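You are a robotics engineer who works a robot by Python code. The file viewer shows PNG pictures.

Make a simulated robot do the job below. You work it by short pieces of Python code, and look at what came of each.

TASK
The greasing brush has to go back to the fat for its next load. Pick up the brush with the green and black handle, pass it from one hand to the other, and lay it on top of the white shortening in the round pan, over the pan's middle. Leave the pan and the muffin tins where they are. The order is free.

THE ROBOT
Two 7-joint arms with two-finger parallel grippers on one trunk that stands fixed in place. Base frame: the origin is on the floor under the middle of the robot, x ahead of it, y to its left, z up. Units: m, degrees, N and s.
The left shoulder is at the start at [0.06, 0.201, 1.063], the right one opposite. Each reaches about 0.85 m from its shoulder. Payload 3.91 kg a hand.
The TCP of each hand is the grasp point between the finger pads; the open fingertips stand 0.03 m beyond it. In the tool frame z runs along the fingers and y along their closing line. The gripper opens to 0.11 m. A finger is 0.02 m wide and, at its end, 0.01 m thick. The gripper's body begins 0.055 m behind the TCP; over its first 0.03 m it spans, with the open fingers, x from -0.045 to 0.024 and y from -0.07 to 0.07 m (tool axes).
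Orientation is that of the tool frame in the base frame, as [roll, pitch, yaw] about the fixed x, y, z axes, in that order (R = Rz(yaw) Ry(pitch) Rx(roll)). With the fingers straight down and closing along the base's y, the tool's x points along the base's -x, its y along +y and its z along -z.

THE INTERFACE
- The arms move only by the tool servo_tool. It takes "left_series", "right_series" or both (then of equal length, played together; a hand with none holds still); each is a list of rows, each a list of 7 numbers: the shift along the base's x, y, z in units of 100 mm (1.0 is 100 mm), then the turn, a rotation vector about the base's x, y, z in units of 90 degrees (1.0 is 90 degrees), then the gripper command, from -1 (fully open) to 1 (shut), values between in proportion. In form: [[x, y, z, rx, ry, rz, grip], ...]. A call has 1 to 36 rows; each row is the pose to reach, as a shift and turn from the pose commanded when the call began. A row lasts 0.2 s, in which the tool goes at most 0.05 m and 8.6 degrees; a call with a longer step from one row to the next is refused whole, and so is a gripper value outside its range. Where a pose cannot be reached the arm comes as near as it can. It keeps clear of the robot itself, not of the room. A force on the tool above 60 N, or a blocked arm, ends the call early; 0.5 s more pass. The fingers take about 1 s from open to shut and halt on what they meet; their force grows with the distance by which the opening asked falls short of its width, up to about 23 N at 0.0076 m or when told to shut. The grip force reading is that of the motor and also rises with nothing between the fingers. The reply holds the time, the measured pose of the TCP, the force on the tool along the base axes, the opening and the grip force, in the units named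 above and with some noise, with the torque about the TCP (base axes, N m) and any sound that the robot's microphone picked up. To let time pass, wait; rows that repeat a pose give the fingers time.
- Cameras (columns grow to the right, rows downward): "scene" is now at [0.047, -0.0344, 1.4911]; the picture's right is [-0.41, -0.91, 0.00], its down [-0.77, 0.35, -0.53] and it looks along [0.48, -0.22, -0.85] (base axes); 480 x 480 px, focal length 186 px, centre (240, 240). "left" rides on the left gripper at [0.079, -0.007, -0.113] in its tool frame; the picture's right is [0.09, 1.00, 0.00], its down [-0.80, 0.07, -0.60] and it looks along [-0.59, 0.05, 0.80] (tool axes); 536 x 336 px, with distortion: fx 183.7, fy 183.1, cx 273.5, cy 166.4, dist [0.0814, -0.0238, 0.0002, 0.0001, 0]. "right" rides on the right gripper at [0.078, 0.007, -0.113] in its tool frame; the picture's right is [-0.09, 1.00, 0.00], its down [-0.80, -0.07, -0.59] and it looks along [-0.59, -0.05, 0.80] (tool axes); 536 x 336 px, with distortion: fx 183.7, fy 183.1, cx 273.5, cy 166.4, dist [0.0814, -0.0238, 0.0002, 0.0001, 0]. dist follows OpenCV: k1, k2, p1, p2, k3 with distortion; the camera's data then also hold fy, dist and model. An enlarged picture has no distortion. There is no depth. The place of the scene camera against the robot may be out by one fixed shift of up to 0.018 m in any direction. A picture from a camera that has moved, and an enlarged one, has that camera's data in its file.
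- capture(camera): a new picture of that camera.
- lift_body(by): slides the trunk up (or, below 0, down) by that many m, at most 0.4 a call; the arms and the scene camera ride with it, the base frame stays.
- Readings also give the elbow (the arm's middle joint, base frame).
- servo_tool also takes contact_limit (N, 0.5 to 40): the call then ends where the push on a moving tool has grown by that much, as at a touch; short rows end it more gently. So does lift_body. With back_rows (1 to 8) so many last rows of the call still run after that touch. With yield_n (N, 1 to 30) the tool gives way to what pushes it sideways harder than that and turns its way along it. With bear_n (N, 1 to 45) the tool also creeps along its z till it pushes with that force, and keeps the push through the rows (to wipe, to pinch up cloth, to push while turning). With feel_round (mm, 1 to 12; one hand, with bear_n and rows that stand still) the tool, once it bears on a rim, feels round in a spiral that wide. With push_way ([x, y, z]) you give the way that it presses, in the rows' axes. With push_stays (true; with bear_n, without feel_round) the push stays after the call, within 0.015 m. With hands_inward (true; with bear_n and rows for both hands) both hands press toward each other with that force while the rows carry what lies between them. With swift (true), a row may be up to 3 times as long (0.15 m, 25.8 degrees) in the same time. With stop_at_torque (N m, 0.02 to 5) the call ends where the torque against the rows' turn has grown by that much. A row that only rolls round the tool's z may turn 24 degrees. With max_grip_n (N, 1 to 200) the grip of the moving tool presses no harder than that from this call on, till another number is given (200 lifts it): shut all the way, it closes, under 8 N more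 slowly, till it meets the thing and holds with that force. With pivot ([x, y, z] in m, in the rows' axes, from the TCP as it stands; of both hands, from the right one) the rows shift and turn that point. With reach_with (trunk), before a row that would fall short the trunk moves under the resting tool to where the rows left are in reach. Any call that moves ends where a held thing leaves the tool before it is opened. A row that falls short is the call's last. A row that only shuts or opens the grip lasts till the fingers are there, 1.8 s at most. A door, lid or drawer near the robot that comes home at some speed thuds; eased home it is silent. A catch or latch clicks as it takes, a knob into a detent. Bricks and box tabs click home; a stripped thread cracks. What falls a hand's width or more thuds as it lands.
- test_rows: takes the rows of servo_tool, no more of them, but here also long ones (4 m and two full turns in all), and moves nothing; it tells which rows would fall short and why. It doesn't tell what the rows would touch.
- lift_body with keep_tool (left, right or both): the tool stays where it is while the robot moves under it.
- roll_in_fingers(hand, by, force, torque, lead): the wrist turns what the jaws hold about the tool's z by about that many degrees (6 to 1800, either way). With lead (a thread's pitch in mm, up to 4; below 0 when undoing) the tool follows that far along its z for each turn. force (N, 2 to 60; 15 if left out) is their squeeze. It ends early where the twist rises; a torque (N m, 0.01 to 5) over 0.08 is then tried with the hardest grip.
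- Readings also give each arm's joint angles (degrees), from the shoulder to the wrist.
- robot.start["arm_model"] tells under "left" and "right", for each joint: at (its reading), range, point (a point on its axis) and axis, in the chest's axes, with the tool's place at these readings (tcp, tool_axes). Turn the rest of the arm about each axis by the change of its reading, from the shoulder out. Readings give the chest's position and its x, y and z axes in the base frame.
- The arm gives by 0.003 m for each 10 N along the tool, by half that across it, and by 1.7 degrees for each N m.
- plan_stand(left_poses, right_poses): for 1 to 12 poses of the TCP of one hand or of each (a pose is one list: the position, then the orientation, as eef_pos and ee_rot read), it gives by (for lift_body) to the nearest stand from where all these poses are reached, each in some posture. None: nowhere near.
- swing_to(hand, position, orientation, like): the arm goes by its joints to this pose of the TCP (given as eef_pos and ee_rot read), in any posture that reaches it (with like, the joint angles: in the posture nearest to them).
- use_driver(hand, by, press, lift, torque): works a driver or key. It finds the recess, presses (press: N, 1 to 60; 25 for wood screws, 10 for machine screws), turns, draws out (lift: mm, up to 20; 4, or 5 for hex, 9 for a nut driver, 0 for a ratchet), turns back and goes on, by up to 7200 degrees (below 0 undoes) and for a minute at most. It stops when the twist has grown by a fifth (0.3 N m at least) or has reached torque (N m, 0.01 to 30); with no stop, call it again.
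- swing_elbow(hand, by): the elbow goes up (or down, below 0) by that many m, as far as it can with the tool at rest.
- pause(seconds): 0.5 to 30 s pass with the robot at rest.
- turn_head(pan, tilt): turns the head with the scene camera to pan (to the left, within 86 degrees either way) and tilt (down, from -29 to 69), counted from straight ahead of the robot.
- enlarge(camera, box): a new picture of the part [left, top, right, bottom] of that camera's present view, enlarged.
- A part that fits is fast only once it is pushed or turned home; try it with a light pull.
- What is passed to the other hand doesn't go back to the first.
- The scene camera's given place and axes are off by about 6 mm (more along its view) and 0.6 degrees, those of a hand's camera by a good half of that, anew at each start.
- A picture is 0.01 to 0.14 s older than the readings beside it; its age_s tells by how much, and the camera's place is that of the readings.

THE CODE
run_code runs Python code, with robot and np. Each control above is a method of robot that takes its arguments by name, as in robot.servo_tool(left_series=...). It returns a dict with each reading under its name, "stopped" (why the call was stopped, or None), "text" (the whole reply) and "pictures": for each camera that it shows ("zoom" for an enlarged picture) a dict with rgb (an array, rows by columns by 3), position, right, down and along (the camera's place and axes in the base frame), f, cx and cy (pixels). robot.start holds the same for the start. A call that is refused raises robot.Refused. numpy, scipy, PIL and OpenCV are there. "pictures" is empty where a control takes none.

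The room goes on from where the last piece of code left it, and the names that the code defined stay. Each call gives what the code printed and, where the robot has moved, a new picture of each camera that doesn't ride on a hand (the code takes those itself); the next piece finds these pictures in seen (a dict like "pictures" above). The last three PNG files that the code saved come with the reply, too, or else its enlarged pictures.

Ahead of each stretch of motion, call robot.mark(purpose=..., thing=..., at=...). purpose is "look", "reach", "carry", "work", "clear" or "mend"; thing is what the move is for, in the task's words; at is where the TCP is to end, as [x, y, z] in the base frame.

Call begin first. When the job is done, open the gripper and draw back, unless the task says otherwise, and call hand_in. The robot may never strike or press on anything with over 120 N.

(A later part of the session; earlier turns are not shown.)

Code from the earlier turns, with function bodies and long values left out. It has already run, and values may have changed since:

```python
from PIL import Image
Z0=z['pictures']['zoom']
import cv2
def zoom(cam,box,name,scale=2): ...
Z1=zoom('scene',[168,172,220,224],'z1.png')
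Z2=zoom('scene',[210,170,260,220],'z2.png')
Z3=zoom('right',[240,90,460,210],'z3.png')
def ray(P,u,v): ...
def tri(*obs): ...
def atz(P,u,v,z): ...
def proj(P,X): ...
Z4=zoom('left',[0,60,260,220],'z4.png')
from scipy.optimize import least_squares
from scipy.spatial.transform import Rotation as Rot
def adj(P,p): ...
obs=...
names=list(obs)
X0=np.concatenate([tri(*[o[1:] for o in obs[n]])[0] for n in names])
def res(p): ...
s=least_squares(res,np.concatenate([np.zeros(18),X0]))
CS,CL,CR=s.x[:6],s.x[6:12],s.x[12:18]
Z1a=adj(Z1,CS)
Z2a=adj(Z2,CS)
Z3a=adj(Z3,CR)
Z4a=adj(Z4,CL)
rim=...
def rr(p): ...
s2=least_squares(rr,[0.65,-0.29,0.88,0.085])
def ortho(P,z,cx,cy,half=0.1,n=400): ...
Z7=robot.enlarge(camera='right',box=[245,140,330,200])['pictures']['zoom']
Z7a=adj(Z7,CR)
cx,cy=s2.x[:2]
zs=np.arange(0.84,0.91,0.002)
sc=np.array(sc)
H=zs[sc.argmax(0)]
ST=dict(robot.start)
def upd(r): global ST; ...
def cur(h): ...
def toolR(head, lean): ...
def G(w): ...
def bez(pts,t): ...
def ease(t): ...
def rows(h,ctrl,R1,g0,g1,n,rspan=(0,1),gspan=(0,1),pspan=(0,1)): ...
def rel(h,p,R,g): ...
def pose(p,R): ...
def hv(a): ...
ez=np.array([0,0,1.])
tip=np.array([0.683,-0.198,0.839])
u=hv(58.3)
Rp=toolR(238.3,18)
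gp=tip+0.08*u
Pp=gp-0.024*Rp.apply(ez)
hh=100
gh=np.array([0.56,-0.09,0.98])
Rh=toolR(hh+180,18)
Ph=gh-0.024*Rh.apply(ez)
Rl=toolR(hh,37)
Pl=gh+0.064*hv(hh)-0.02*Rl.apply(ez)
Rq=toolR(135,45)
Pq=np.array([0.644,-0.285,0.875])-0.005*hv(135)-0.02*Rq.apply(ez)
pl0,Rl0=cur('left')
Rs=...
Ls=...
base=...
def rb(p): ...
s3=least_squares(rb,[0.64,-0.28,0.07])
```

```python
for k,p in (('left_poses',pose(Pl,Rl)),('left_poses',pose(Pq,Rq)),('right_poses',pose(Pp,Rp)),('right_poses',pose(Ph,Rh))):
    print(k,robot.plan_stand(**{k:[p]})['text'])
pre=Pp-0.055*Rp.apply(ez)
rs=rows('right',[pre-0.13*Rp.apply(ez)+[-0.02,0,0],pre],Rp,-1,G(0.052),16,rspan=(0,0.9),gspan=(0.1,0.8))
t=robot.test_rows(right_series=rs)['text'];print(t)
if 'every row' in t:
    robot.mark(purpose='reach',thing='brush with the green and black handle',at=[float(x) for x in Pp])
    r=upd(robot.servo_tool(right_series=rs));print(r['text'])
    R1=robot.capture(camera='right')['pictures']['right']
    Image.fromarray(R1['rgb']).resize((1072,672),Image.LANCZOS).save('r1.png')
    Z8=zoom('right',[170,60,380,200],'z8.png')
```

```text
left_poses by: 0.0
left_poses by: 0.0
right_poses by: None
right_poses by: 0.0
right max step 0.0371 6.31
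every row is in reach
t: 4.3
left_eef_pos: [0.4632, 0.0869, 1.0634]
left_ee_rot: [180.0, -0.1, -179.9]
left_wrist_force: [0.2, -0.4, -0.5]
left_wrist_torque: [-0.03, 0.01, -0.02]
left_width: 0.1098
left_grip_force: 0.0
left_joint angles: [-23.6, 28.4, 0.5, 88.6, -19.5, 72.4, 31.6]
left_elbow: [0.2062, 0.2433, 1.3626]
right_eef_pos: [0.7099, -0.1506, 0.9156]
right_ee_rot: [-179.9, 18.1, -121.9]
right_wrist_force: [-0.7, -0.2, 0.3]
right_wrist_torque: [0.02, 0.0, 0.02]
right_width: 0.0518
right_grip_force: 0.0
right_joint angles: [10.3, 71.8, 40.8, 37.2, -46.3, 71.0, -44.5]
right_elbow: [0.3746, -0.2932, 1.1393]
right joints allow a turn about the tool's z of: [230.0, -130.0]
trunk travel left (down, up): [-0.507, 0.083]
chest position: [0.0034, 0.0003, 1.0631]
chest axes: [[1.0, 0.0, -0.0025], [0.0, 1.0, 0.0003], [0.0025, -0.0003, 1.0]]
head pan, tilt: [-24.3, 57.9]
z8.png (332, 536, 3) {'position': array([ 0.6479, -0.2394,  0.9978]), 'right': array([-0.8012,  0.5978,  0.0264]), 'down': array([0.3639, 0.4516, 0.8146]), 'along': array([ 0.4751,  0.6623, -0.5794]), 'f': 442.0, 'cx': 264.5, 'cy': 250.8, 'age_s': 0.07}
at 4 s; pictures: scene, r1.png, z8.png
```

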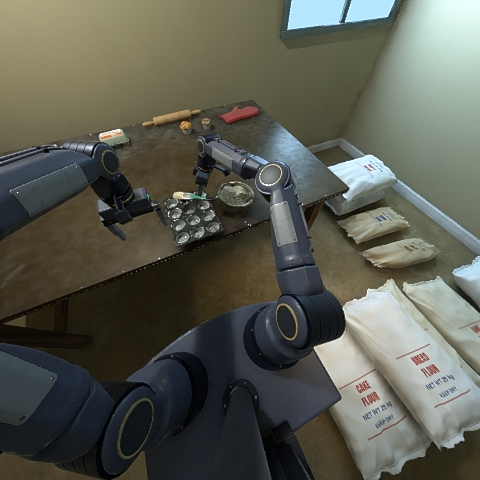

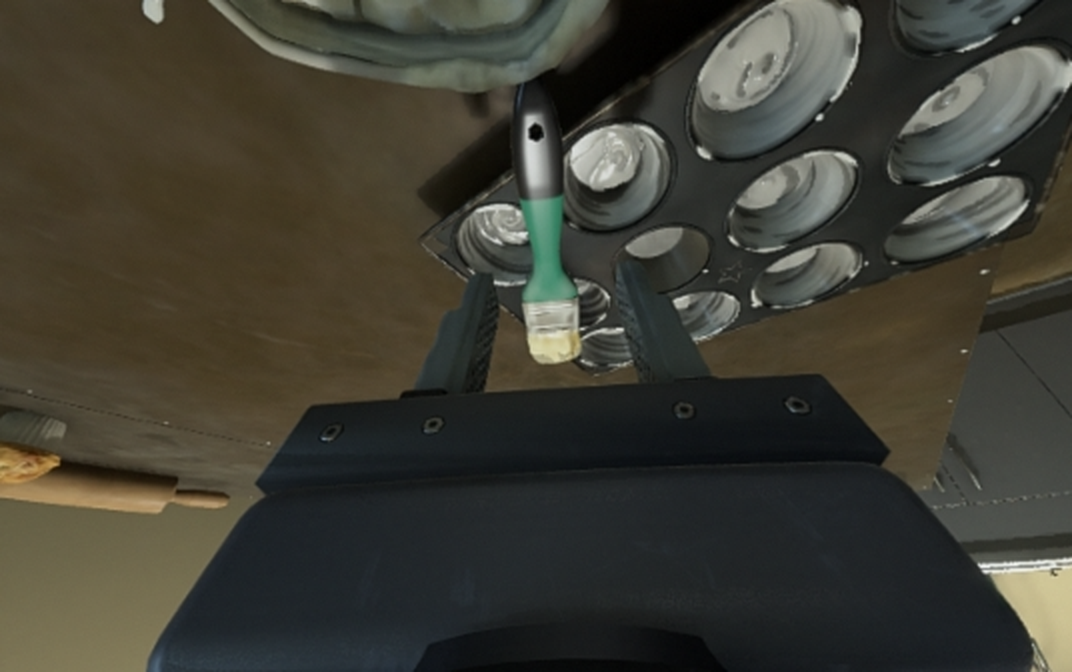

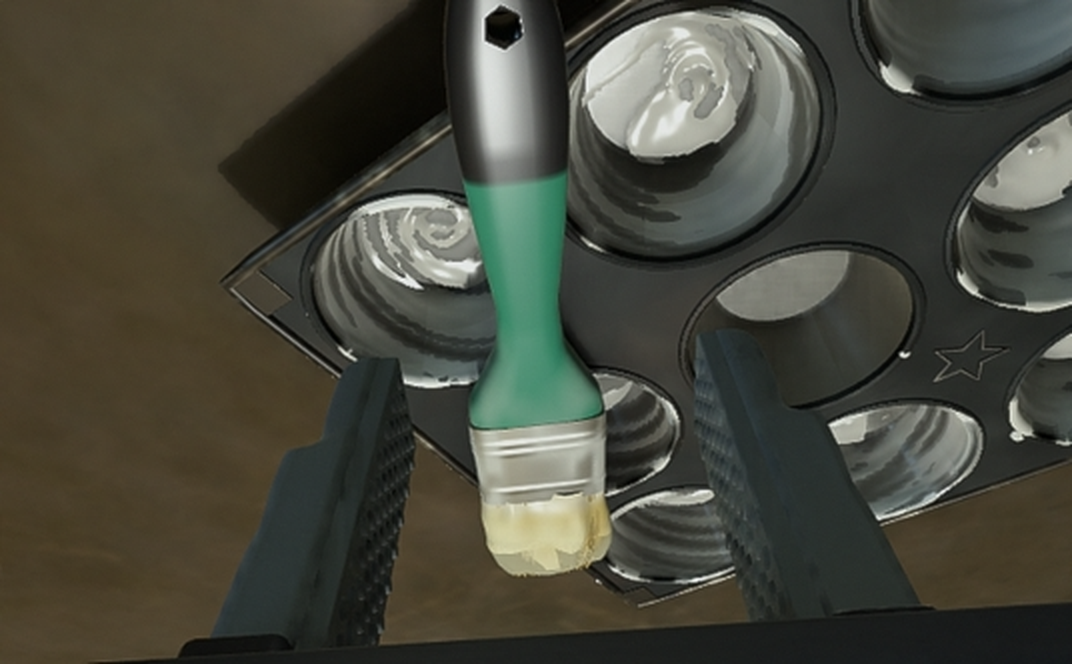

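```python
Z9=zoom('scene',[168,165,226,223],'z9.png')
def adjc(P,p):
    B=np.stack([P['right'],P['down'],P['along']],1)
    return adj(P,np.concatenate([B@p[:3],B@p[3:6]]))
obs['hole'].append(('r',Z8,251.5,13.5));obs['star'].append(('r',Z8,485.5,178))
obs['FR']=[('s',Z1,328.5,149),('r',Z8,110.5,142.5)]
obs['cs']=[('s',Z1,164.5,385),('r',Z8,452.5,177)]
obs['ct'].append(('r',R1,508.5,10))
names=list(obs)
X0=np.concatenate([tri(*[o[1:] for o in obs[n]])[0] for n in names])
pr,Rr=cur('right')
def res(p):
    cams={'s':p[:6],'l':p[6:12],'r':p[12:18]};r=[]
    for i,n in enumerate(names):
        X=p[18+3*i:21+3*i]
        for c,P,u_,v in obs[n]:
            r+=list((proj(adjc(P,cams[c]),X)-[u_,v])/P['f']/(0.0015 if P is not R1 else 0.01))
    r+=list((proj(adjc(Z2,cams['s']),[0.4306-0.01,-0.2926+0.06,1.0989-0.03])-[364,274])/Z2['f']/0.005)
    r+=list((proj(adjc(Z8,cams['r']),pr+Rr.apply([0.009,-0.0259,0.03]))-[198.5,179.5])/Z8['f']/0.007)
    r+=list((proj(adjc(Z8,cams['r']),pr+Rr.apply([0.009,0.0259,0.03]))-[351.5,166.5])/Z8['f']/0.007)
    r+=list(p[:3]/0.012)+list(p[3:6]/0.008)+list(p[6:9]/0.003)+list(p[9:12]/0.005)+list(p[12:15]/0.003)+list(p[15:18]/0.005)
    return np.array(r)
s=least_squares(res,np.concatenate([np.zeros(18),X0]))
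print(s.cost,s.x[:18].round(4).reshape(3,6));print(res(s.x).round(1))
for i,n in enumerate(names):print(n,s.x[18+3*i:21+3*i].round(4))
CS2,CL2,CR2=s.x[:6],s.x[6:12],s.x[12:18]
Z8a=adjc(Z8,CR2);Z1a=adjc(Z1,CS2)
for z in (0.838,0.842):
  for nm,a,b in (('gb',(463,182),(567,172)),('neck',(497,322),(560,315)),('fer',(469,425),(605,412)),('fer2',(481,503),(606,492))):
    A=atz(Z8a,a[0]/2,a[1]/2,z);B=atz(Z8a,b[0]/2,b[1]/2,z);M=(A+B)/2
    print(z,nm,M.round(4),'w',np.linalg.norm(A-B).round(4),'s',((M-tip)@u).round(4),'lat',((M-tip)@np.cross(ez,u)).round(4))
print('gb top',tri((Z8a,258,90.5),(Z1a,347.5,236)),'fer top',tri((Z8a,269,212.5),(Z1a,205,222)))
Image.fromarray(np.hstack([ortho(Z1a,0.84,0.735,-0.11,0.12,600),ortho(Z8a,0.84,0.735,-0.11,0.12,600)])).save('o.png')
```

```text
z9.png (480, 480, 3) {'position': array([ 0.0482, -0.034 ,  1.4908]), 'right': array([-0.4112, -0.9115,  0.0008]), 'down': array([-0.7735,  0.3485, -0.5293]), 'along': array([ 0.4822, -0.2183, -0.8484]), 'f': 1543.3, 'cx': 595.9, 'cy': 620.7, 'age_s': 0.079}
604.3379617217497 [[ 0.0102 -0.0047  0.0117  0.0127 -0.003  -0.0062]
 [-0.0053 -0.0007 -0.0033 -0.0005 -0.0021 -0.0033]
 [-0.0011 -0.0052  0.0026 -0.0129 -0.0117 -0.004 ]]
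[-0.2  0.4 -0.1 -0.  -0.1  0.1  0.4 -0.4  0.1 -0.7  0.   0.5  0.3  0.3  0.1  0.8  0.1 -0.6  2.7  1.2 -6.1 -3.7 -1.3 -3.6  1.1 31.   1.1 -0.6  0.3 -0.3  0.2  0.2  0.1  0.9  0.1 -1.4 -0.4  1.7 -0.2
 -2.9  1.4  1.7  0.7 -1.5 -2.7  0.8  8.3  4.4 -1.1 -2.7  0.9  1.4 -0.1  0.3 -1.8 -1.8  0.2 -0.7 -1.8  1.7  0.5  0.3 -0.3  0.7  0.8 -0.4  1.   1.6 -0.4 -0.8 -1.8 -0.2 -1.1 -0.1 -0.4 -0.7 -0.4 -1.7
  0.9 -2.6 -2.3 -0.8]
c1 [ 0.524  -0.2835  0.814 ]
c2 [ 0.5041 -0.29    0.8138]
c3 [ 0.5487 -0.2885  0.8143]
ct [ 0.5365 -0.0417  0.8267]
NR [ 0.5052 -0.1713  0.8354]
NL [0.5151 0.0334 0.8246]
star [ 0.6551 -0.0385  0.8334]
hole [ 0.694  -0.1836  0.8478]
FR [ 0.7802 -0.1744  0.8414]
cs [ 0.6688 -0.0484  0.8324]
0.838 gb [ 0.7139 -0.1544  0.838 ] w 0.0209 s 0.0533 lat -0.0034
0.838 neck [ 0.7349 -0.1223  0.838 ] w 0.015 s 0.0917 lat -0.0044
0.838 fer [ 0.7552 -0.0918  0.838 ] w 0.037 s 0.1283 lat -0.0057
0.838 fer2 [ 0.7759 -0.0608  0.838 ] w 0.0383 s 0.1655 lat -0.0069
0.842 gb [ 0.7122 -0.1567  0.842 ] w 0.0204 s 0.0505 lat -0.0031
0.842 neck [ 0.7326 -0.1253  0.842 ] w 0.0146 s 0.0879 lat -0.0041
0.842 fer [ 0.7524 -0.0957  0.842 ] w 0.036 s 0.1235 lat -0.0053
0.842 fer2 [ 0.7726 -0.0655  0.842 ] w 0.0373 s 0.1598 lat -0.0066
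gb top (array([ 0.7084, -0.1611,  0.8502]), [0.0007, 0.0007]) fer top (array([ 0.7507, -0.0977,  0.8465]), [0.0002, 0.0002])
at 4 s; pictures: z9.png, o.png
```

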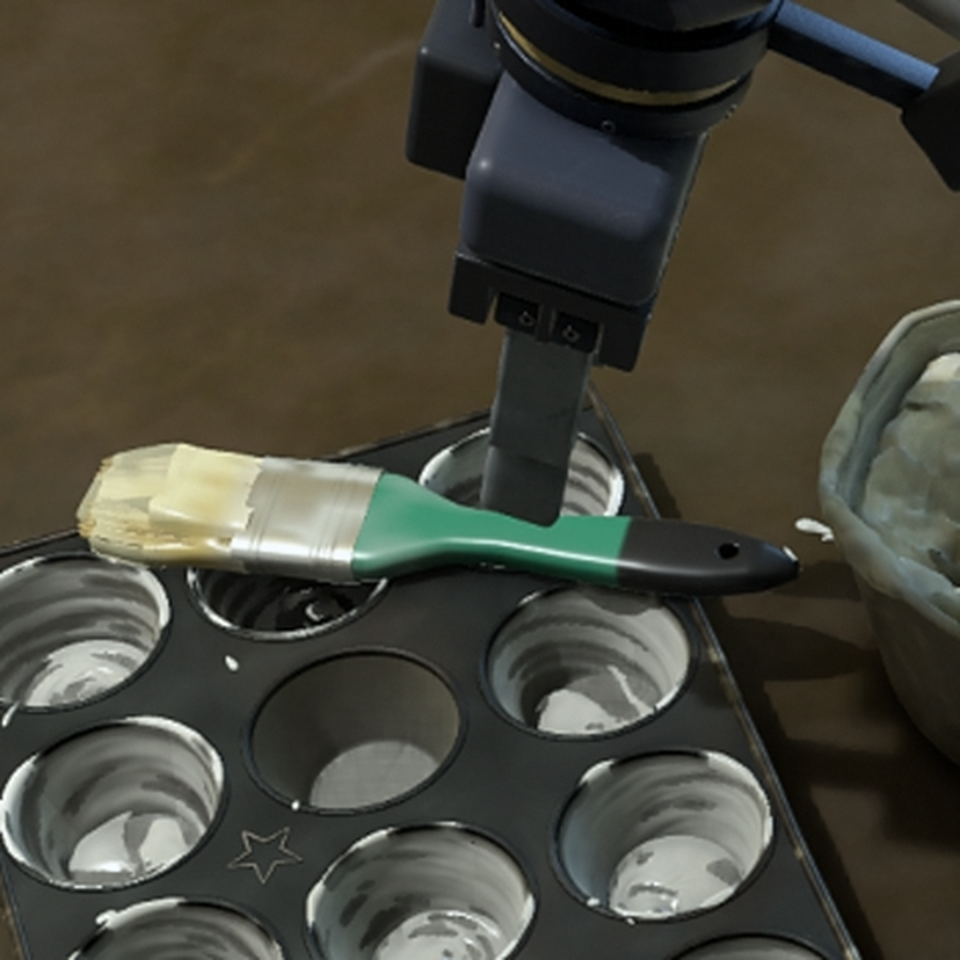

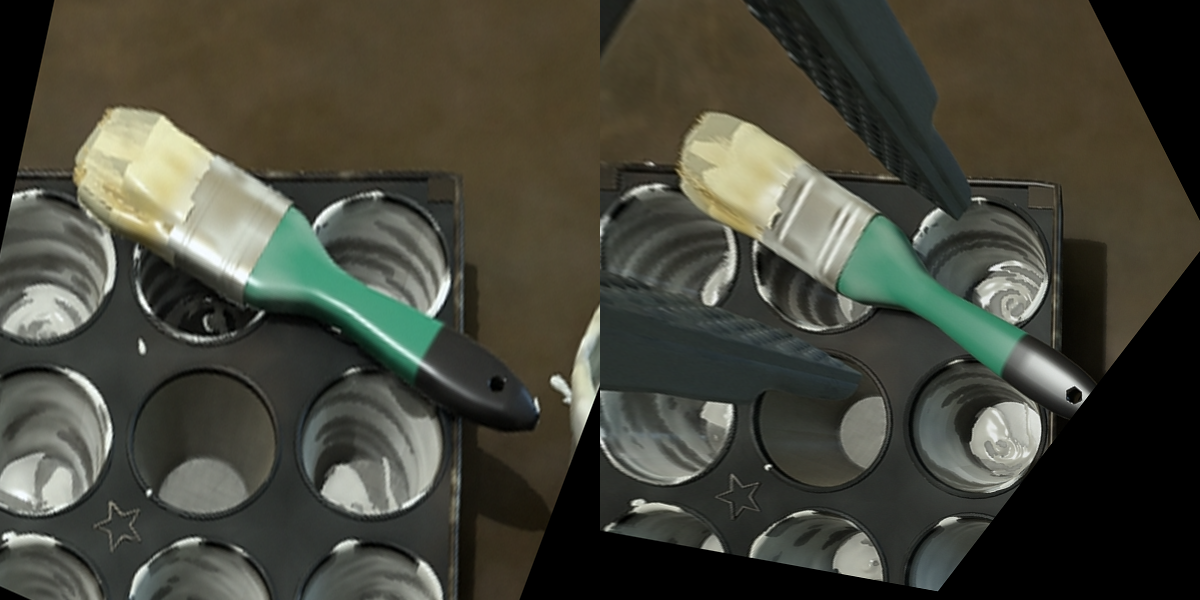

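```python
obs['ct']=obs['ct'][:3]
def res2(p):
    return np.concatenate([res(p),(proj(adjc(Z9,p[:6]),pr+Rr.apply([0,0.0349,0.03]))-[259.5,260])/Z9['f']/0.002])
s=least_squares(res2,np.concatenate([np.zeros(18),X0]),loss='soft_l1')
print(s.cost,s.x[:18].round(4).reshape(3,6));print(res2(s.x).round(1))
for i,n in enumerate(names):print(n,s.x[18+3*i:21+3*i].round(4))
CS2,CL2,CR2=s.x[:6],s.x[6:12],s.x[12:18]
Z8a=adjc(Z8,CR2);Z1a=adjc(Z1,CS2)
for z in (0.836,0.840):
  for nm,a,b in (('gb',(463,182),(567,172)),('neck',(497,322),(560,315)),('fer',(469,425),(605,412)),('fer2',(481,503),(606,492))):
    A=atz(Z8a,a[0]/2,a[1]/2,z);B=atz(Z8a,b[0]/2,b[1]/2,z);M=(A+B)/2
    print(z,nm,M.round(4),'w',np.linalg.norm(A-B).round(4),'s',((M-tip)@u).round(4),'lat',((M-tip)@np.cross(ez,u)).round(4))
print('gb top',tri((Z8a,258,90.5),(Z1a,347.5,236)),'fer top',tri((Z8a,269,212.5),(Z1a,205,222)))
```

```text
5.431767718417224 [[ 0.0019 -0.0062  0.0044  0.0022 -0.0006  0.0036]
 [ 0.0003 -0.0018  0.0031  0.0021  0.0014  0.0008]
 [-0.0028 -0.0017 -0.003  -0.0013  0.0016 -0.0009]]
[-0.5  0.4 -0.2 -0.1 -0.1  0.2  0.3 -0.5  0.1 -0.3  0.1  0.1 -0.1  0.2 -0.   0.2 -0.  -0.1 -0.4 -0.3 -0.1 -0.3 -0.1  0.1  0.3 -0.3  0.1  0.3  0.1 -0.3  0.1  0.5  0.1 -0.1 -0.1  0.3  0.5 -0.4  0.1
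 -0.5 -0.1  0.2 -0.1  0.5  0.2  0.5 -0.  -0.1  0.2  0.3 -0.   0.1 -0.3 -0.3  0.  -0.1  0.1  0.6  0.8 -0.4 -1.8  0.1  0.2 -0.5  0.4  0.3 -0.1  0.4  0.1 -0.6  1.   0.4  0.3  0.2 -0.9 -0.6 -1.  -0.3
  0.3 -0.2 -0.1 -0.4]
c1 [ 0.5258 -0.2785  0.8035]
c2 [ 0.5057 -0.2854  0.8028]
c3 [ 0.5508 -0.2836  0.8037]
ct [ 0.535  -0.0304  0.8309]
NR [ 0.5055 -0.163   0.8293]
NL [0.5115 0.0422 0.8291]
star [ 0.6514 -0.0307  0.8303]
hole [ 0.6949 -0.1815  0.8411]
FR [ 0.7899 -0.1702  0.8303]
cs [ 0.6655 -0.042   0.8296]
0.836 gb [ 0.7135 -0.1536  0.836 ] w 0.0218 s 0.0538 lat -0.0026
0.836 neck [ 0.7348 -0.1201  0.836 ] w 0.0156 s 0.0935 lat -0.0032
0.836 fer [ 0.7554 -0.0887  0.836 ] w 0.0383 s 0.1311 lat -0.0042
0.836 fer2 [ 0.7763 -0.0567  0.836 ] w 0.0396 s 0.1692 lat -0.0051
0.84 gb [ 0.7119 -0.1558  0.84  ] w 0.0213 s 0.051 lat -0.0024
0.84 neck [ 0.7327 -0.1232  0.84  ] w 0.0152 s 0.0898 lat -0.003
0.84 fer [ 0.7528 -0.0925  0.84  ] w 0.0374 s 0.1264 lat -0.0039
0.84 fer2 [ 0.7731 -0.0613  0.84  ] w 0.0387 s 0.1636 lat -0.0048
gb top (array([ 0.7114, -0.1561,  0.842 ]), [0.0, 0.0]) fer top (array([ 0.753 , -0.0916,  0.8414]), [0.0001, 0.0001])
at 4 s; pictures: none, as the robot has not moved
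```

```python
u=hv(57.1);tip=np.array([0.7135,-0.1536,0.836])-0.0538*u
sR=0.074
Rp=toolR(237.1,16.5);ft=tip+sR*u;ft[2]=0.8335
Pp=ft-0.03*Rp.apply(ez);print(Pp)
rs=rows('right',[Pp],Rp,G(0.052),G(0.04),10,rspan=(0,0.7),gspan=(0,0.6))
t=robot.test_rows(right_series=rs)['text'];print(t)
if 'every row' in t:
    robot.mark(purpose='reach',thing='brush with the green and black handle',at=[float(x) for x in Pp])
    r=upd(robot.servo_tool(right_series=rs,contact_limit=4));print(r['text'])
    Z10=zoom('right',[170,40,380,200],'z10.png')
    Z11=zoom('scene',[168,165,226,223],'z11.png')
```

```text
[ 0.71984403 -0.14379363  0.86226459]
right max step 0.0081 0.4
every row is in reach
t: 7.4
left_eef_pos: [0.4633, 0.0871, 1.0633]
left_ee_rot: [180.0, -0.1, -179.9]
left_wrist_force: [0.3, -0.6, -0.1]
left_wrist_torque: [-0.02, 0.02, 0.02]
left_width: 0.1098
left_grip_force: 0.1
left_joint angles: [-23.7, 28.4, 0.5, 88.6, -19.5, 72.4, 31.6]
left_elbow: [0.2062, 0.2433, 1.3626]
right_eef_pos: [0.7229, -0.143, 0.8626]
right_ee_rot: [179.9, 16.4, -122.9]
right_wrist_force: [0.0, 0.5, 0.8]
right_wrist_torque: [-0.03, 0.02, -0.08]
right_width: 0.0393
right_grip_force: 0.1
right_joint angles: [8.1, 79.2, 38.5, 29.8, -46.9, 69.7, -45.9]
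right_elbow: [0.3886, -0.2695, 1.1078]
right joints allow a turn about the tool's z of: [220.0, -130.0]
trunk travel left (down, up): [-0.507, 0.083]
chest position: [0.0036, 0.0004, 1.0631]
chest axes: [[1.0, 0.0, -0.0027], [0.0, 1.0, 0.0002], [0.0027, -0.0002, 1.0]]
head pan, tilt: [-24.3, 57.9]
z10.png (332, 536, 3) {'position': array([ 0.6592, -0.2289,  0.9471]), 'right': array([-0.7911,  0.611 ,  0.0274]), 'down': array([0.3867, 0.4649, 0.7965]), 'along': array([ 0.474 ,  0.6408, -0.604 ]), 'f': 389.2, 'cx': 264.9, 'cy': 260.4, 'age_s': 0.086}
z11.png (480, 480, 3) {'position': array([ 0.0485, -0.0339,  1.4908]), 'right': array([-0.4112, -0.9115,  0.001 ]), 'down': array([-0.7736,  0.3484, -0.5292]), 'along': array([ 0.4821, -0.2184, -0.8485]), 'f': 1543.3, 'cx': 595.9, 'cy': 620.7, 'age_s': 0.095}
at 7 s; pictures: scene, z10.png, z11.png
```

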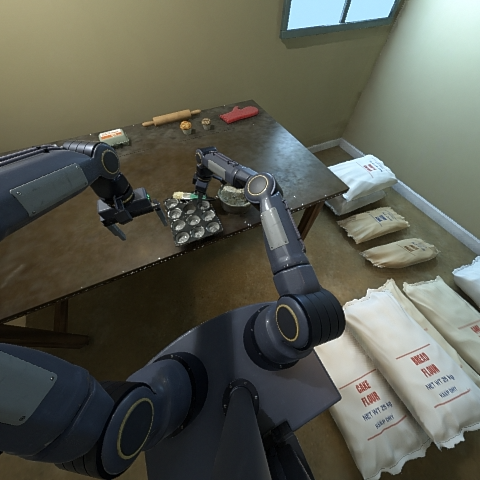

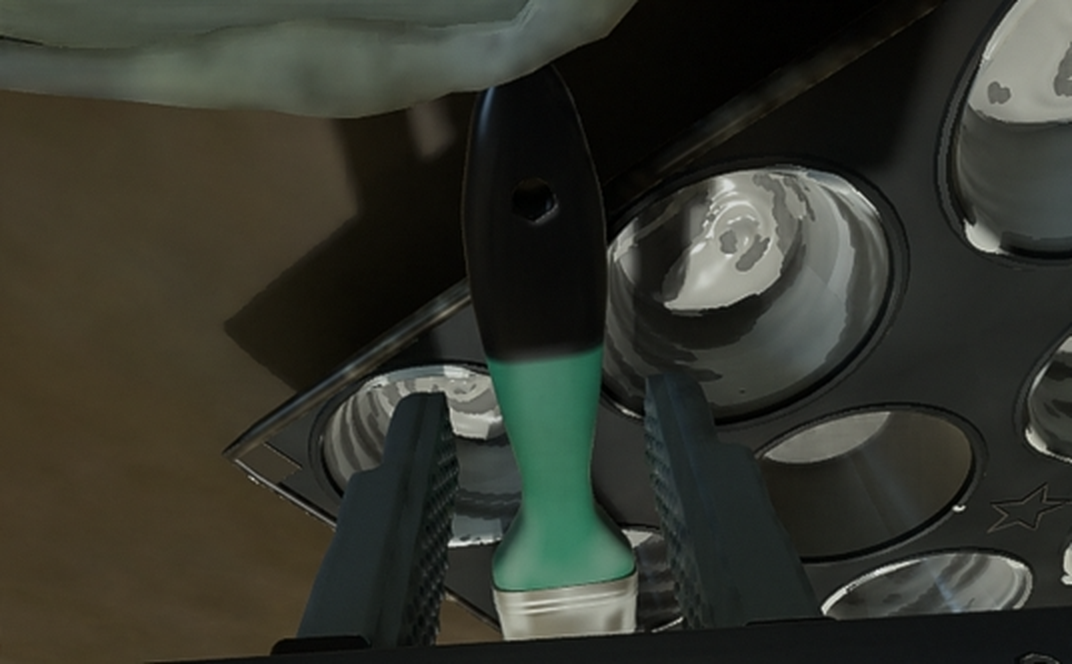

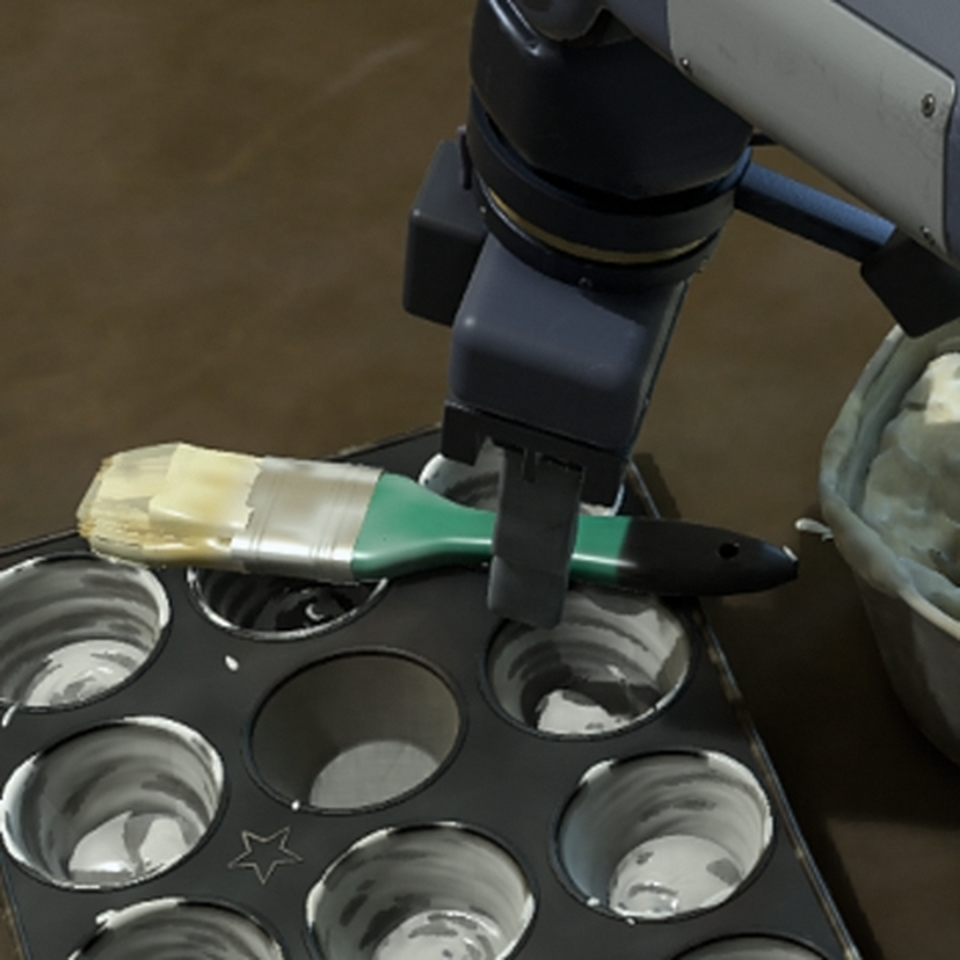

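```python
Z10a=adjc(Z10,CR2)
print('hole',tri((Z10a,267,100),(Z8a,251.5,13.5),(Z1a,405,242.5)),'FR',tri((Z10a,111.5,228),(Z8a,110.5,142.5)),'cs',tri((Z10a,479.5,254),(Z8a,452.5,177)))
r=upd(robot.servo_tool(right_series=[[0,0,0,0,0,0,1]]));print(r['text'])
Z12=zoom('right',[170,40,380,200],'z12.png')
pg,Rg=cur('right')
```

```text
hole (array([ 0.6946, -0.1817,  0.8419]), [0.0002, 0.0, 0.0001]) FR (array([ 0.7922, -0.1691,  0.8276]), [0.0001, 0.0001]) cs (array([ 0.6655, -0.0402,  0.8281]), [0.0002, 0.0002])
t: 8.1
left_eef_pos: [0.4633, 0.087, 1.0633]
left_ee_rot: [180.0, -0.1, -179.9]
left_wrist_force: [-1.2, 0.5, 0.5]
left_mean force: [-0.12, -0.07, 0.07]
left_wrist_torque: [-0.02, 0.02, -0.03]
left_width: 0.1098
left_grip_force: 0.0
left_joint angles: [-23.7, 28.4, 0.5, 88.6, -19.5, 72.4, 31.6]
left_elbow: [0.2062, 0.2433, 1.3626]
right_eef_pos: [0.7232, -0.1443, 0.8633]
right_ee_rot: [179.9, 16.4, -122.9]
right_wrist_force: [0.3, 0.4, 0.3]
right_mean force: [0.05, 0.26, -0.05]
right_wrist_torque: [-0.04, -0.03, 0.02]
right_width: 0.0194
right_grip_force: 22.6
right_joint angles: [8.0, 79.2, 38.5, 29.6, -46.8, 70.0, -46.1]
right_elbow: [0.3886, -0.2695, 1.1078]
right joints allow a turn about the tool's z of: [220.0, -130.0]
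trunk travel left (down, up): [-0.507, 0.083]
chest position: [0.0035, 0.0004, 1.0631]
chest axes: [[1.0, 0.0, -0.0027], [0.0, 1.0, 0.0002], [0.0027, -0.0002, 1.0]]
head pan, tilt: [-24.3, 57.9]
z12.png (332, 536, 3) {'position': array([ 0.6598, -0.2294,  0.9486]), 'right': array([-0.7897,  0.6129,  0.0268]), 'down': array([0.3883, 0.4654, 0.7953]), 'along': array([ 0.475 ,  0.6385, -0.6055]), 'f': 389.2, 'cx': 264.9, 'cy': 260.4, 'age_s': 0.071}
at 8 s; pictures: scene, z12.png
```

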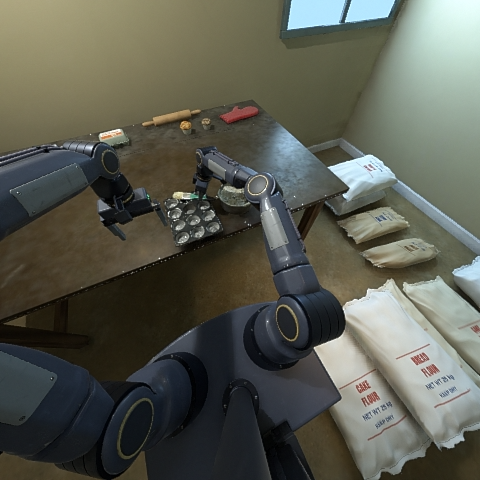

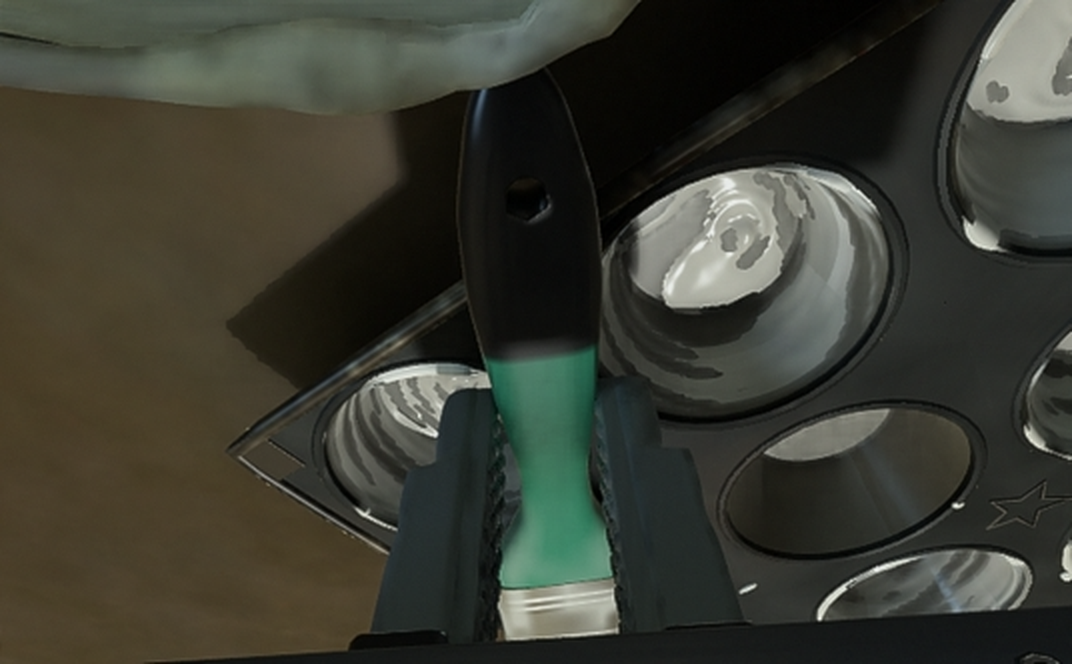

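```python
hh=100
Rh=toolR(hh+180,16.5);Ph=np.array([0.56,-0.10,1.0])
robot.mark(purpose='carry',thing='brush with the green and black handle',at=[float(x) for x in Ph])
rs=rows('right',[pg+[0,0,0.025],pg+[-0.008,0.004,0.05]],Rg,1,1,5)
r=upd(robot.servo_tool(right_series=rs));print(r['text'])
Z13=zoom('right',[170,40,380,200],'z13.png')
Z14=zoom('scene',[165,155,229,219],'z14.png')
```

```text
right max step 0.015 0.0
t: 9.4
left_eef_pos: [0.4632, 0.0871, 1.0633]
left_ee_rot: [180.0, -0.1, -179.9]
left_wrist_force: [-0.7, -0.1, 0.7]
left_wrist_torque: [0.01, 0.02, 0.02]
left_width: 0.1098
left_grip_force: 0.0
left_joint angles: [-23.6, 28.5, 0.5, 88.7, -19.5, 72.3, 31.6]
left_elbow: [0.2069, 0.2417, 1.3638]
right_eef_pos: [0.7157, -0.1393, 0.9132]
right_ee_rot: [179.9, 16.3, -122.9]
right_wrist_force: [0.4, 0.9, -0.8]
right_wrist_torque: [0.0, 0.02, 0.0]
right_width: 0.0194
right_grip_force: 23.3
right_joint angles: [7.8, 74.0, 41.2, 33.3, -48.4, 73.3, -43.0]
right_elbow: [0.3839, -0.2733, 1.1377]
right joints allow a turn about the tool's z of: [220.0, -130.0]
trunk travel left (down, up): [-0.507, 0.083]
chest position: [0.0027, -0.0005, 1.0636]
chest axes: [[1.0, 0.0, -0.0026], [0.0, 1.0, 0.0002], [0.0026, -0.0002, 1.0]]
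head pan, tilt: [-24.3, 57.9]
z13.png (332, 536, 3) {'position': array([ 0.652 , -0.2269,  0.9983]), 'right': array([-0.7908,  0.6115,  0.0272]), 'down': array([0.3871, 0.4652, 0.7961]), 'along': array([ 0.4741,  0.6401, -0.6046]), 'f': 389.2, 'cx': 264.9, 'cy': 260.4, 'age_s': 0.079}
z14.png (480, 480, 3) {'position': array([ 0.0483, -0.0339,  1.4916]), 'right': array([-0.4112, -0.9115,  0.0009]), 'down': array([-0.7736,  0.3484, -0.5293]), 'along': array([ 0.4822, -0.2183, -0.8484]), 'f': 1398.6, 'cx': 562.5, 'cy': 637.5, 'age_s': 0.088}
at 9 s; pictures: scene, z13.png, z14.png
```

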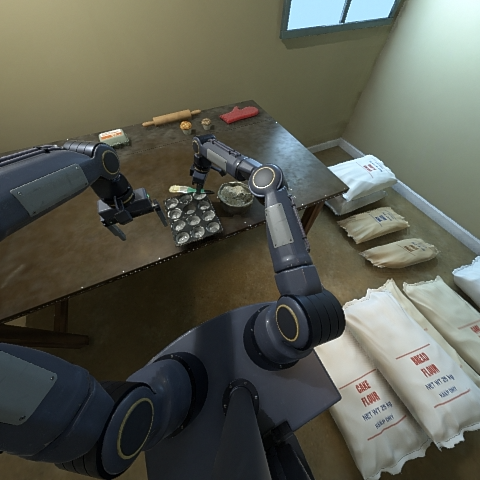

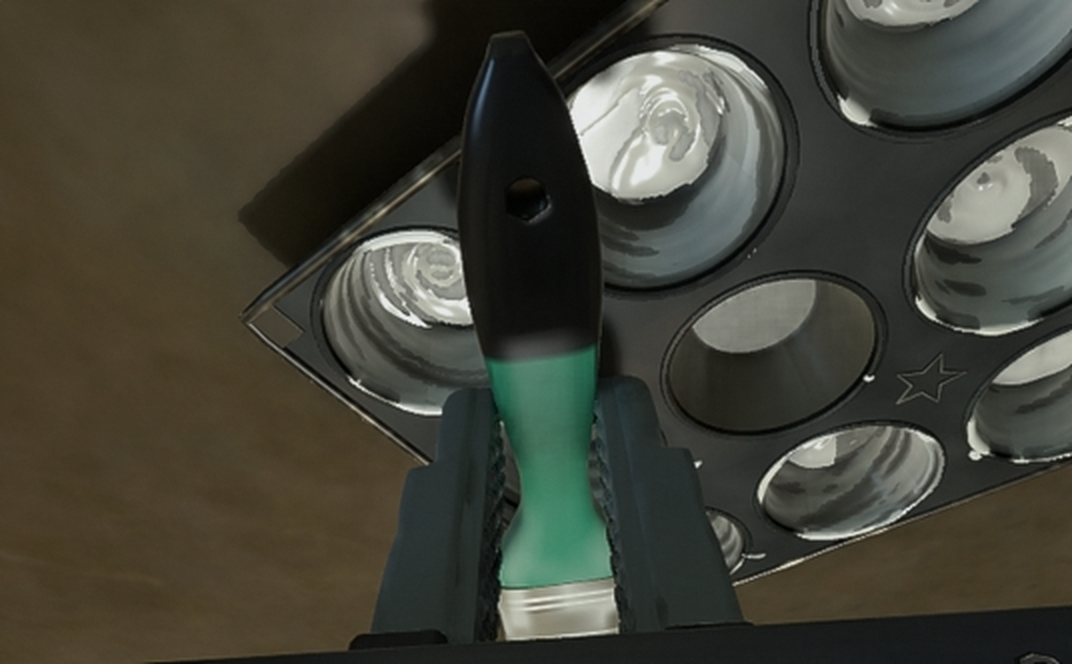

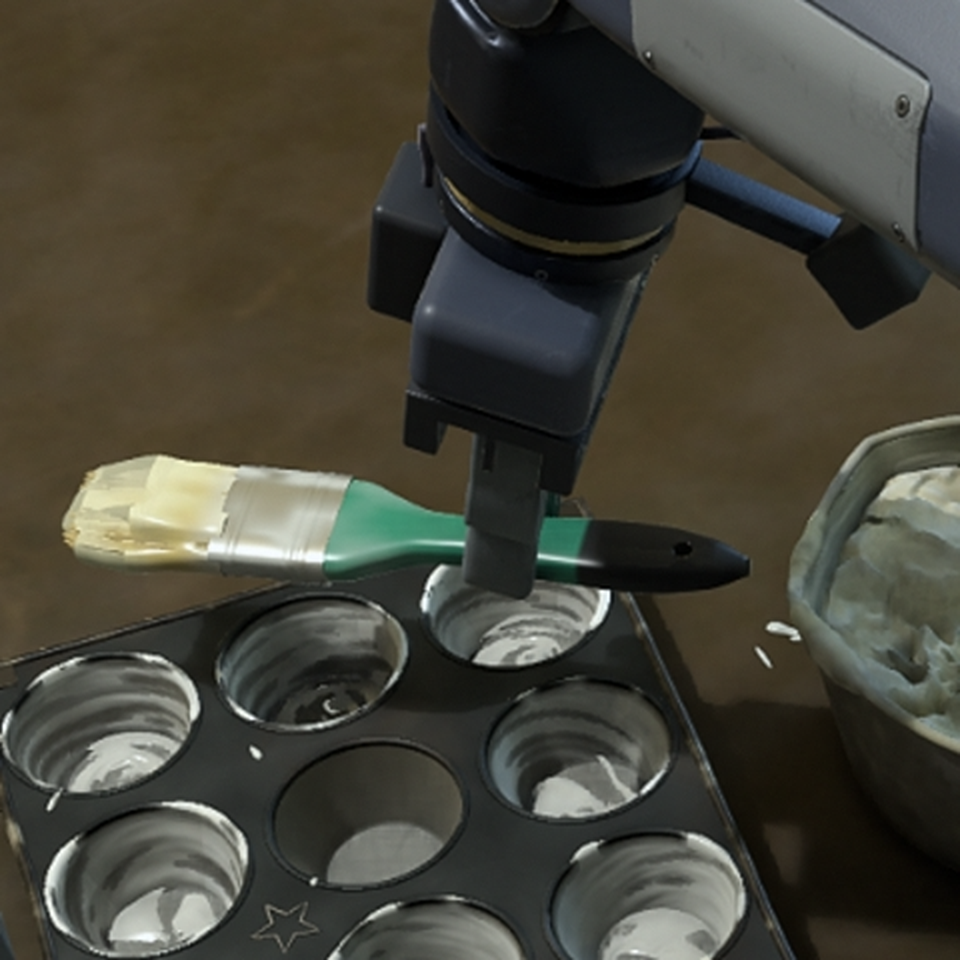

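```python
tip_t=Rg.inv().apply(tip-pg);u_t=Rg.inv().apply(u);n_t=Rg.inv().apply(ez);print(tip_t,u_t)
Z2a=adjc(Z2,CS2);Z7a=adjc(Z7,CR2);Z4a=adjc(Z4,CL2);Z3a=adjc(Z3,CR2)
rim=[(Z2a,rim[0][1]),(Z3a,rim[1][1]),(Z4a,rim[2][1])]
s2=least_squares(rr,[0.65,-0.29,0.88,0.085]);print(s2.x)
cx,cy=s2.x[:2]
zs=np.arange(0.835,0.885,0.001);sc=[]
Gb=lambda x,s:cv2.GaussianBlur(x,(0,0),s)
for z in zs:
    ims=[cv2.cvtColor(ortho(P,z,cx,cy),cv2.COLOR_RGB2GRAY).astype('f4') for P in (Z2a,Z7a,Z4a)]
    ims=[Gb(a,1.2)-Gb(a,6) for a in ims]
    nc=lambda a,b:Gb(a*b,9)/np.sqrt(Gb(a*a,9)*Gb(b*b,9)+1e-3)
    sc.append(nc(ims[0],ims[1])+0.6*nc(ims[1],ims[2])+0.6*nc(ims[0],ims[2]))
sc=np.array(sc);H=zs[sc.argmax(0)]
print(((H[20:390:20,20:390:20]-0.8)*1000).round().astype(int))
hm=cv2.applyColorMap(((H-0.835)/0.05*255).astype('u1'),cv2.COLORMAP_JET)[...,::-1]
a=ortho(Z2a,0.852,cx,cy);b=ortho(Z7a,0.852,cx,cy);c=ortho(Z2a,0.871,cx,cy)
Image.fromarray(np.vstack([np.hstack([hm,a]),np.hstack([b,c])])).save('o.png')
```

```text
[0.07186421 0.00308003 0.00731244] [-0.95931397 -0.00049278  0.28234103]
[ 0.64512955 -0.28658268  0.87362556  0.07912605]
[[49 54 41 72 64 64 63 41 35 75 56 52 42 41 35 50 36 78 46]
 [69 67 40 64 64 63 51 80 38 77 77 52 50 77 75 69 37 36 59]
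 [71 63 64 41 64 79 54 81 79 76 62 58 50 58 76 74 37 36 35]
 [85 65 64 64 58 81 57 63 61 50 48 49 50 59 58 76 36 37 36]
 [35 71 64 60 60 82 61 63 60 52 51 50 50 58 58 57 38 37 85]
 [71 71 71 59 60 61 62 63 61 57 52 51 51 50 55 55 75 43 44]
 [72 71 66 60 55 56 61 62 61 57 52 51 51 50 49 42 42 75 85]
 [73 72 43 42 55 56 56 57 58 53 52 55 54 52 52 64 75 75 74]
 [64 64 72 35 57 53 51 52 55 53 53 61 61 55 81 82 60 74 74]
 [65 73 73 61 57 55 54 54 52 51 58 60 59 45 82 64 61 74 74]
 [70 72 72 58 49 50 52 55 53 51 51 55 57 80 78 56 59 74 74]
 [42 72 72 57 52 52 51 51 52 50 51 51 55 57 67 66 74 74 74]
 [72 72 72 57 37 36 50 50 53 52 52 50 52 56 76 68 74 74 74]
 [72 73 72 72 83 65 52 51 51 51 53 51 47 46 45 73 74 74 78]
 [74 74 72 72 72 69 36 54 52 51 53 56 47 46 47 74 73 73 77]
 [75 75 73 72 72 72 69 67 56 61 61 80 83 70 74 74 74 74 60]
 [78 78 53 74 72 72 72 71 69 70 71 69 73 74 74 74 73 73 74]
 [83 84 72 82 76 73 72 72 72 74 74 74 74 75 74 73 71 45 72]
 [85 43 85 85 58 80 77 74 74 76 76 76 66 54 36 70 69 49 71]]
at 9 s; pictures: o.png
```

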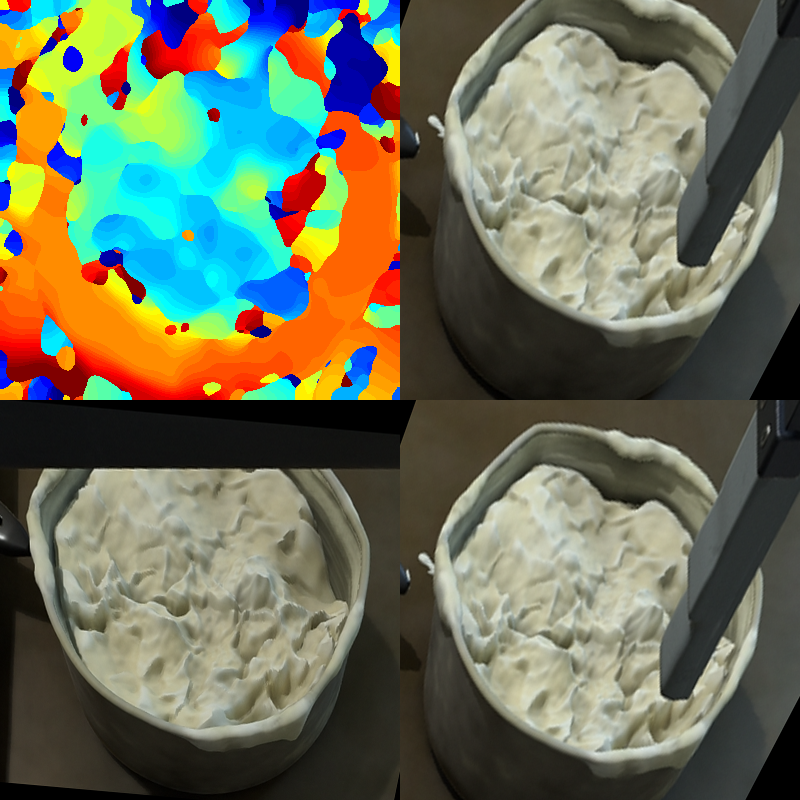

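```python
hh=95
Rh=toolR(hh+180,16.4);Ph=np.array([0.58,-0.10,0.995])
uh=Rh.apply(u_t);tiph=Ph+Rh.apply(tip_t)
sL=0.143
Rl=toolR(hh,37);Pl=tiph+sL*uh-0.0245*Rl.apply(ez)
preL=Pl-0.055*Rl.apply(ez)
print(Pl,preL,tiph+0.215*uh)
p0,_=cur('right')
n=18
rs=rows('right',[p0+[-0.03,0.01,0.06],Ph],Rh,1,1,n,pspan=(0,0.85),rspan=(0,0.85))
ls=rows('left',[preL-0.09*Rl.apply(ez),preL],Rl,-1,G(0.066),n,gspan=(0.2,0.9))
t=robot.test_rows(left_series=ls+[rel('left',Pl,Rl,G(0.06))],right_series=rs+[rs[-1]])['text'];print(t)
if 'every row' in t:
    robot.mark(purpose='carry',thing='brush with the green and black handle, to the other hand',at=[float(x) for x in Ph])
    r=upd(robot.servo_tool(left_series=ls,right_series=rs));print(r['text'])
    Z15=zoom('right',[170,40,380,200],'z15.png')
    Z16=zoom('left',[170,40,380,200],'z16.png')
    Z17=zoom('scene',[130,140,230,240],'z17.png')
```

```text
[ 0.56908216 -0.00973937  0.98726146] [0.56619732 0.0232345  1.03118641] [0.56412735 0.04730137 0.96769492]
right max step 0.0168 3.71
left max step 0.0115 7.59
every row is in reach
t: 13.9
left_eef_pos: [0.5654, 0.0233, 1.0307]
left_ee_rot: [-179.9, 37.2, 95.2]
left_wrist_force: [-0.7, 0.5, 0.8]
left_wrist_torque: [0.03, -0.05, 0.03]
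left_width: 0.0671
left_grip_force: 0.0
left_joint angles: [7.1, 45.3, 31.4, 76.1, -7.4, 55.6, -67.0]
left_elbow: [0.2992, 0.3117, 1.2764]
right_eef_pos: [0.5776, -0.0997, 0.9939]
right_ee_rot: [-179.8, 16.6, -85.1]
right_wrist_force: [0.5, -0.1, -0.9]
right_wrist_torque: [-0.02, 0.01, 0.02]
right_width: 0.0194
right_grip_force: 22.8
right_joint angles: [16.1, 55.3, 51.1, 68.7, -44.2, 76.9, -61.3]
right_elbow: [0.3292, -0.3405, 1.2185]
left joints allow a turn about the tool's z of: [130.0, -270.0]
right joints allow a turn about the tool's z of: [280.0, -120.0]
trunk travel left (down, up): [-0.507, 0.083]
chest position: [0.0035, -0.0003, 1.0608]
chest axes: [[1.0, 0.0, -0.0027], [0.0, 1.0, 0.0001], [0.0027, -0.0001, 1.0]]
head pan, tilt: [-24.3, 57.9]
z15.png (332, 536, 3) {'position': array([ 0.5805, -0.2073,  1.0798]), 'right': array([-0.9997,  0.0006,  0.0214]), 'down': array([0.0174, 0.6023, 0.798 ]), 'along': array([-0.0124,  0.7982, -0.6022]), 'f': 389.2, 'cx': 264.9, 'cy': 260.4, 'age_s': 0.093}
z16.png (332, 536, 3) {'position': array([0.5488, 0.1534, 1.0745]), 'right': array([ 0.9857,  0.1592, -0.0559]), 'down': array([ 0.0982, -0.2724,  0.9571]), 'along': array([ 0.1371, -0.949 , -0.2841]), 'f': 389.2, 'cx': 264.9, 'cy': 260.4, 'age_s': 0.078}
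z17.png (480, 480, 3) {'position': array([ 0.0484, -0.0338,  1.4911]), 'right': array([-0.4112, -0.9115,  0.001 ]), 'down': array([-0.7736,  0.3484, -0.5293]), 'along': array([ 0.4821, -0.2184, -0.8484]), 'f': 895.1, 'cx': 528.0, 'cy': 480.0, 'age_s': 0.068}
at 14 s; pictures: scene, z15.png, z16.png, z17.png
```

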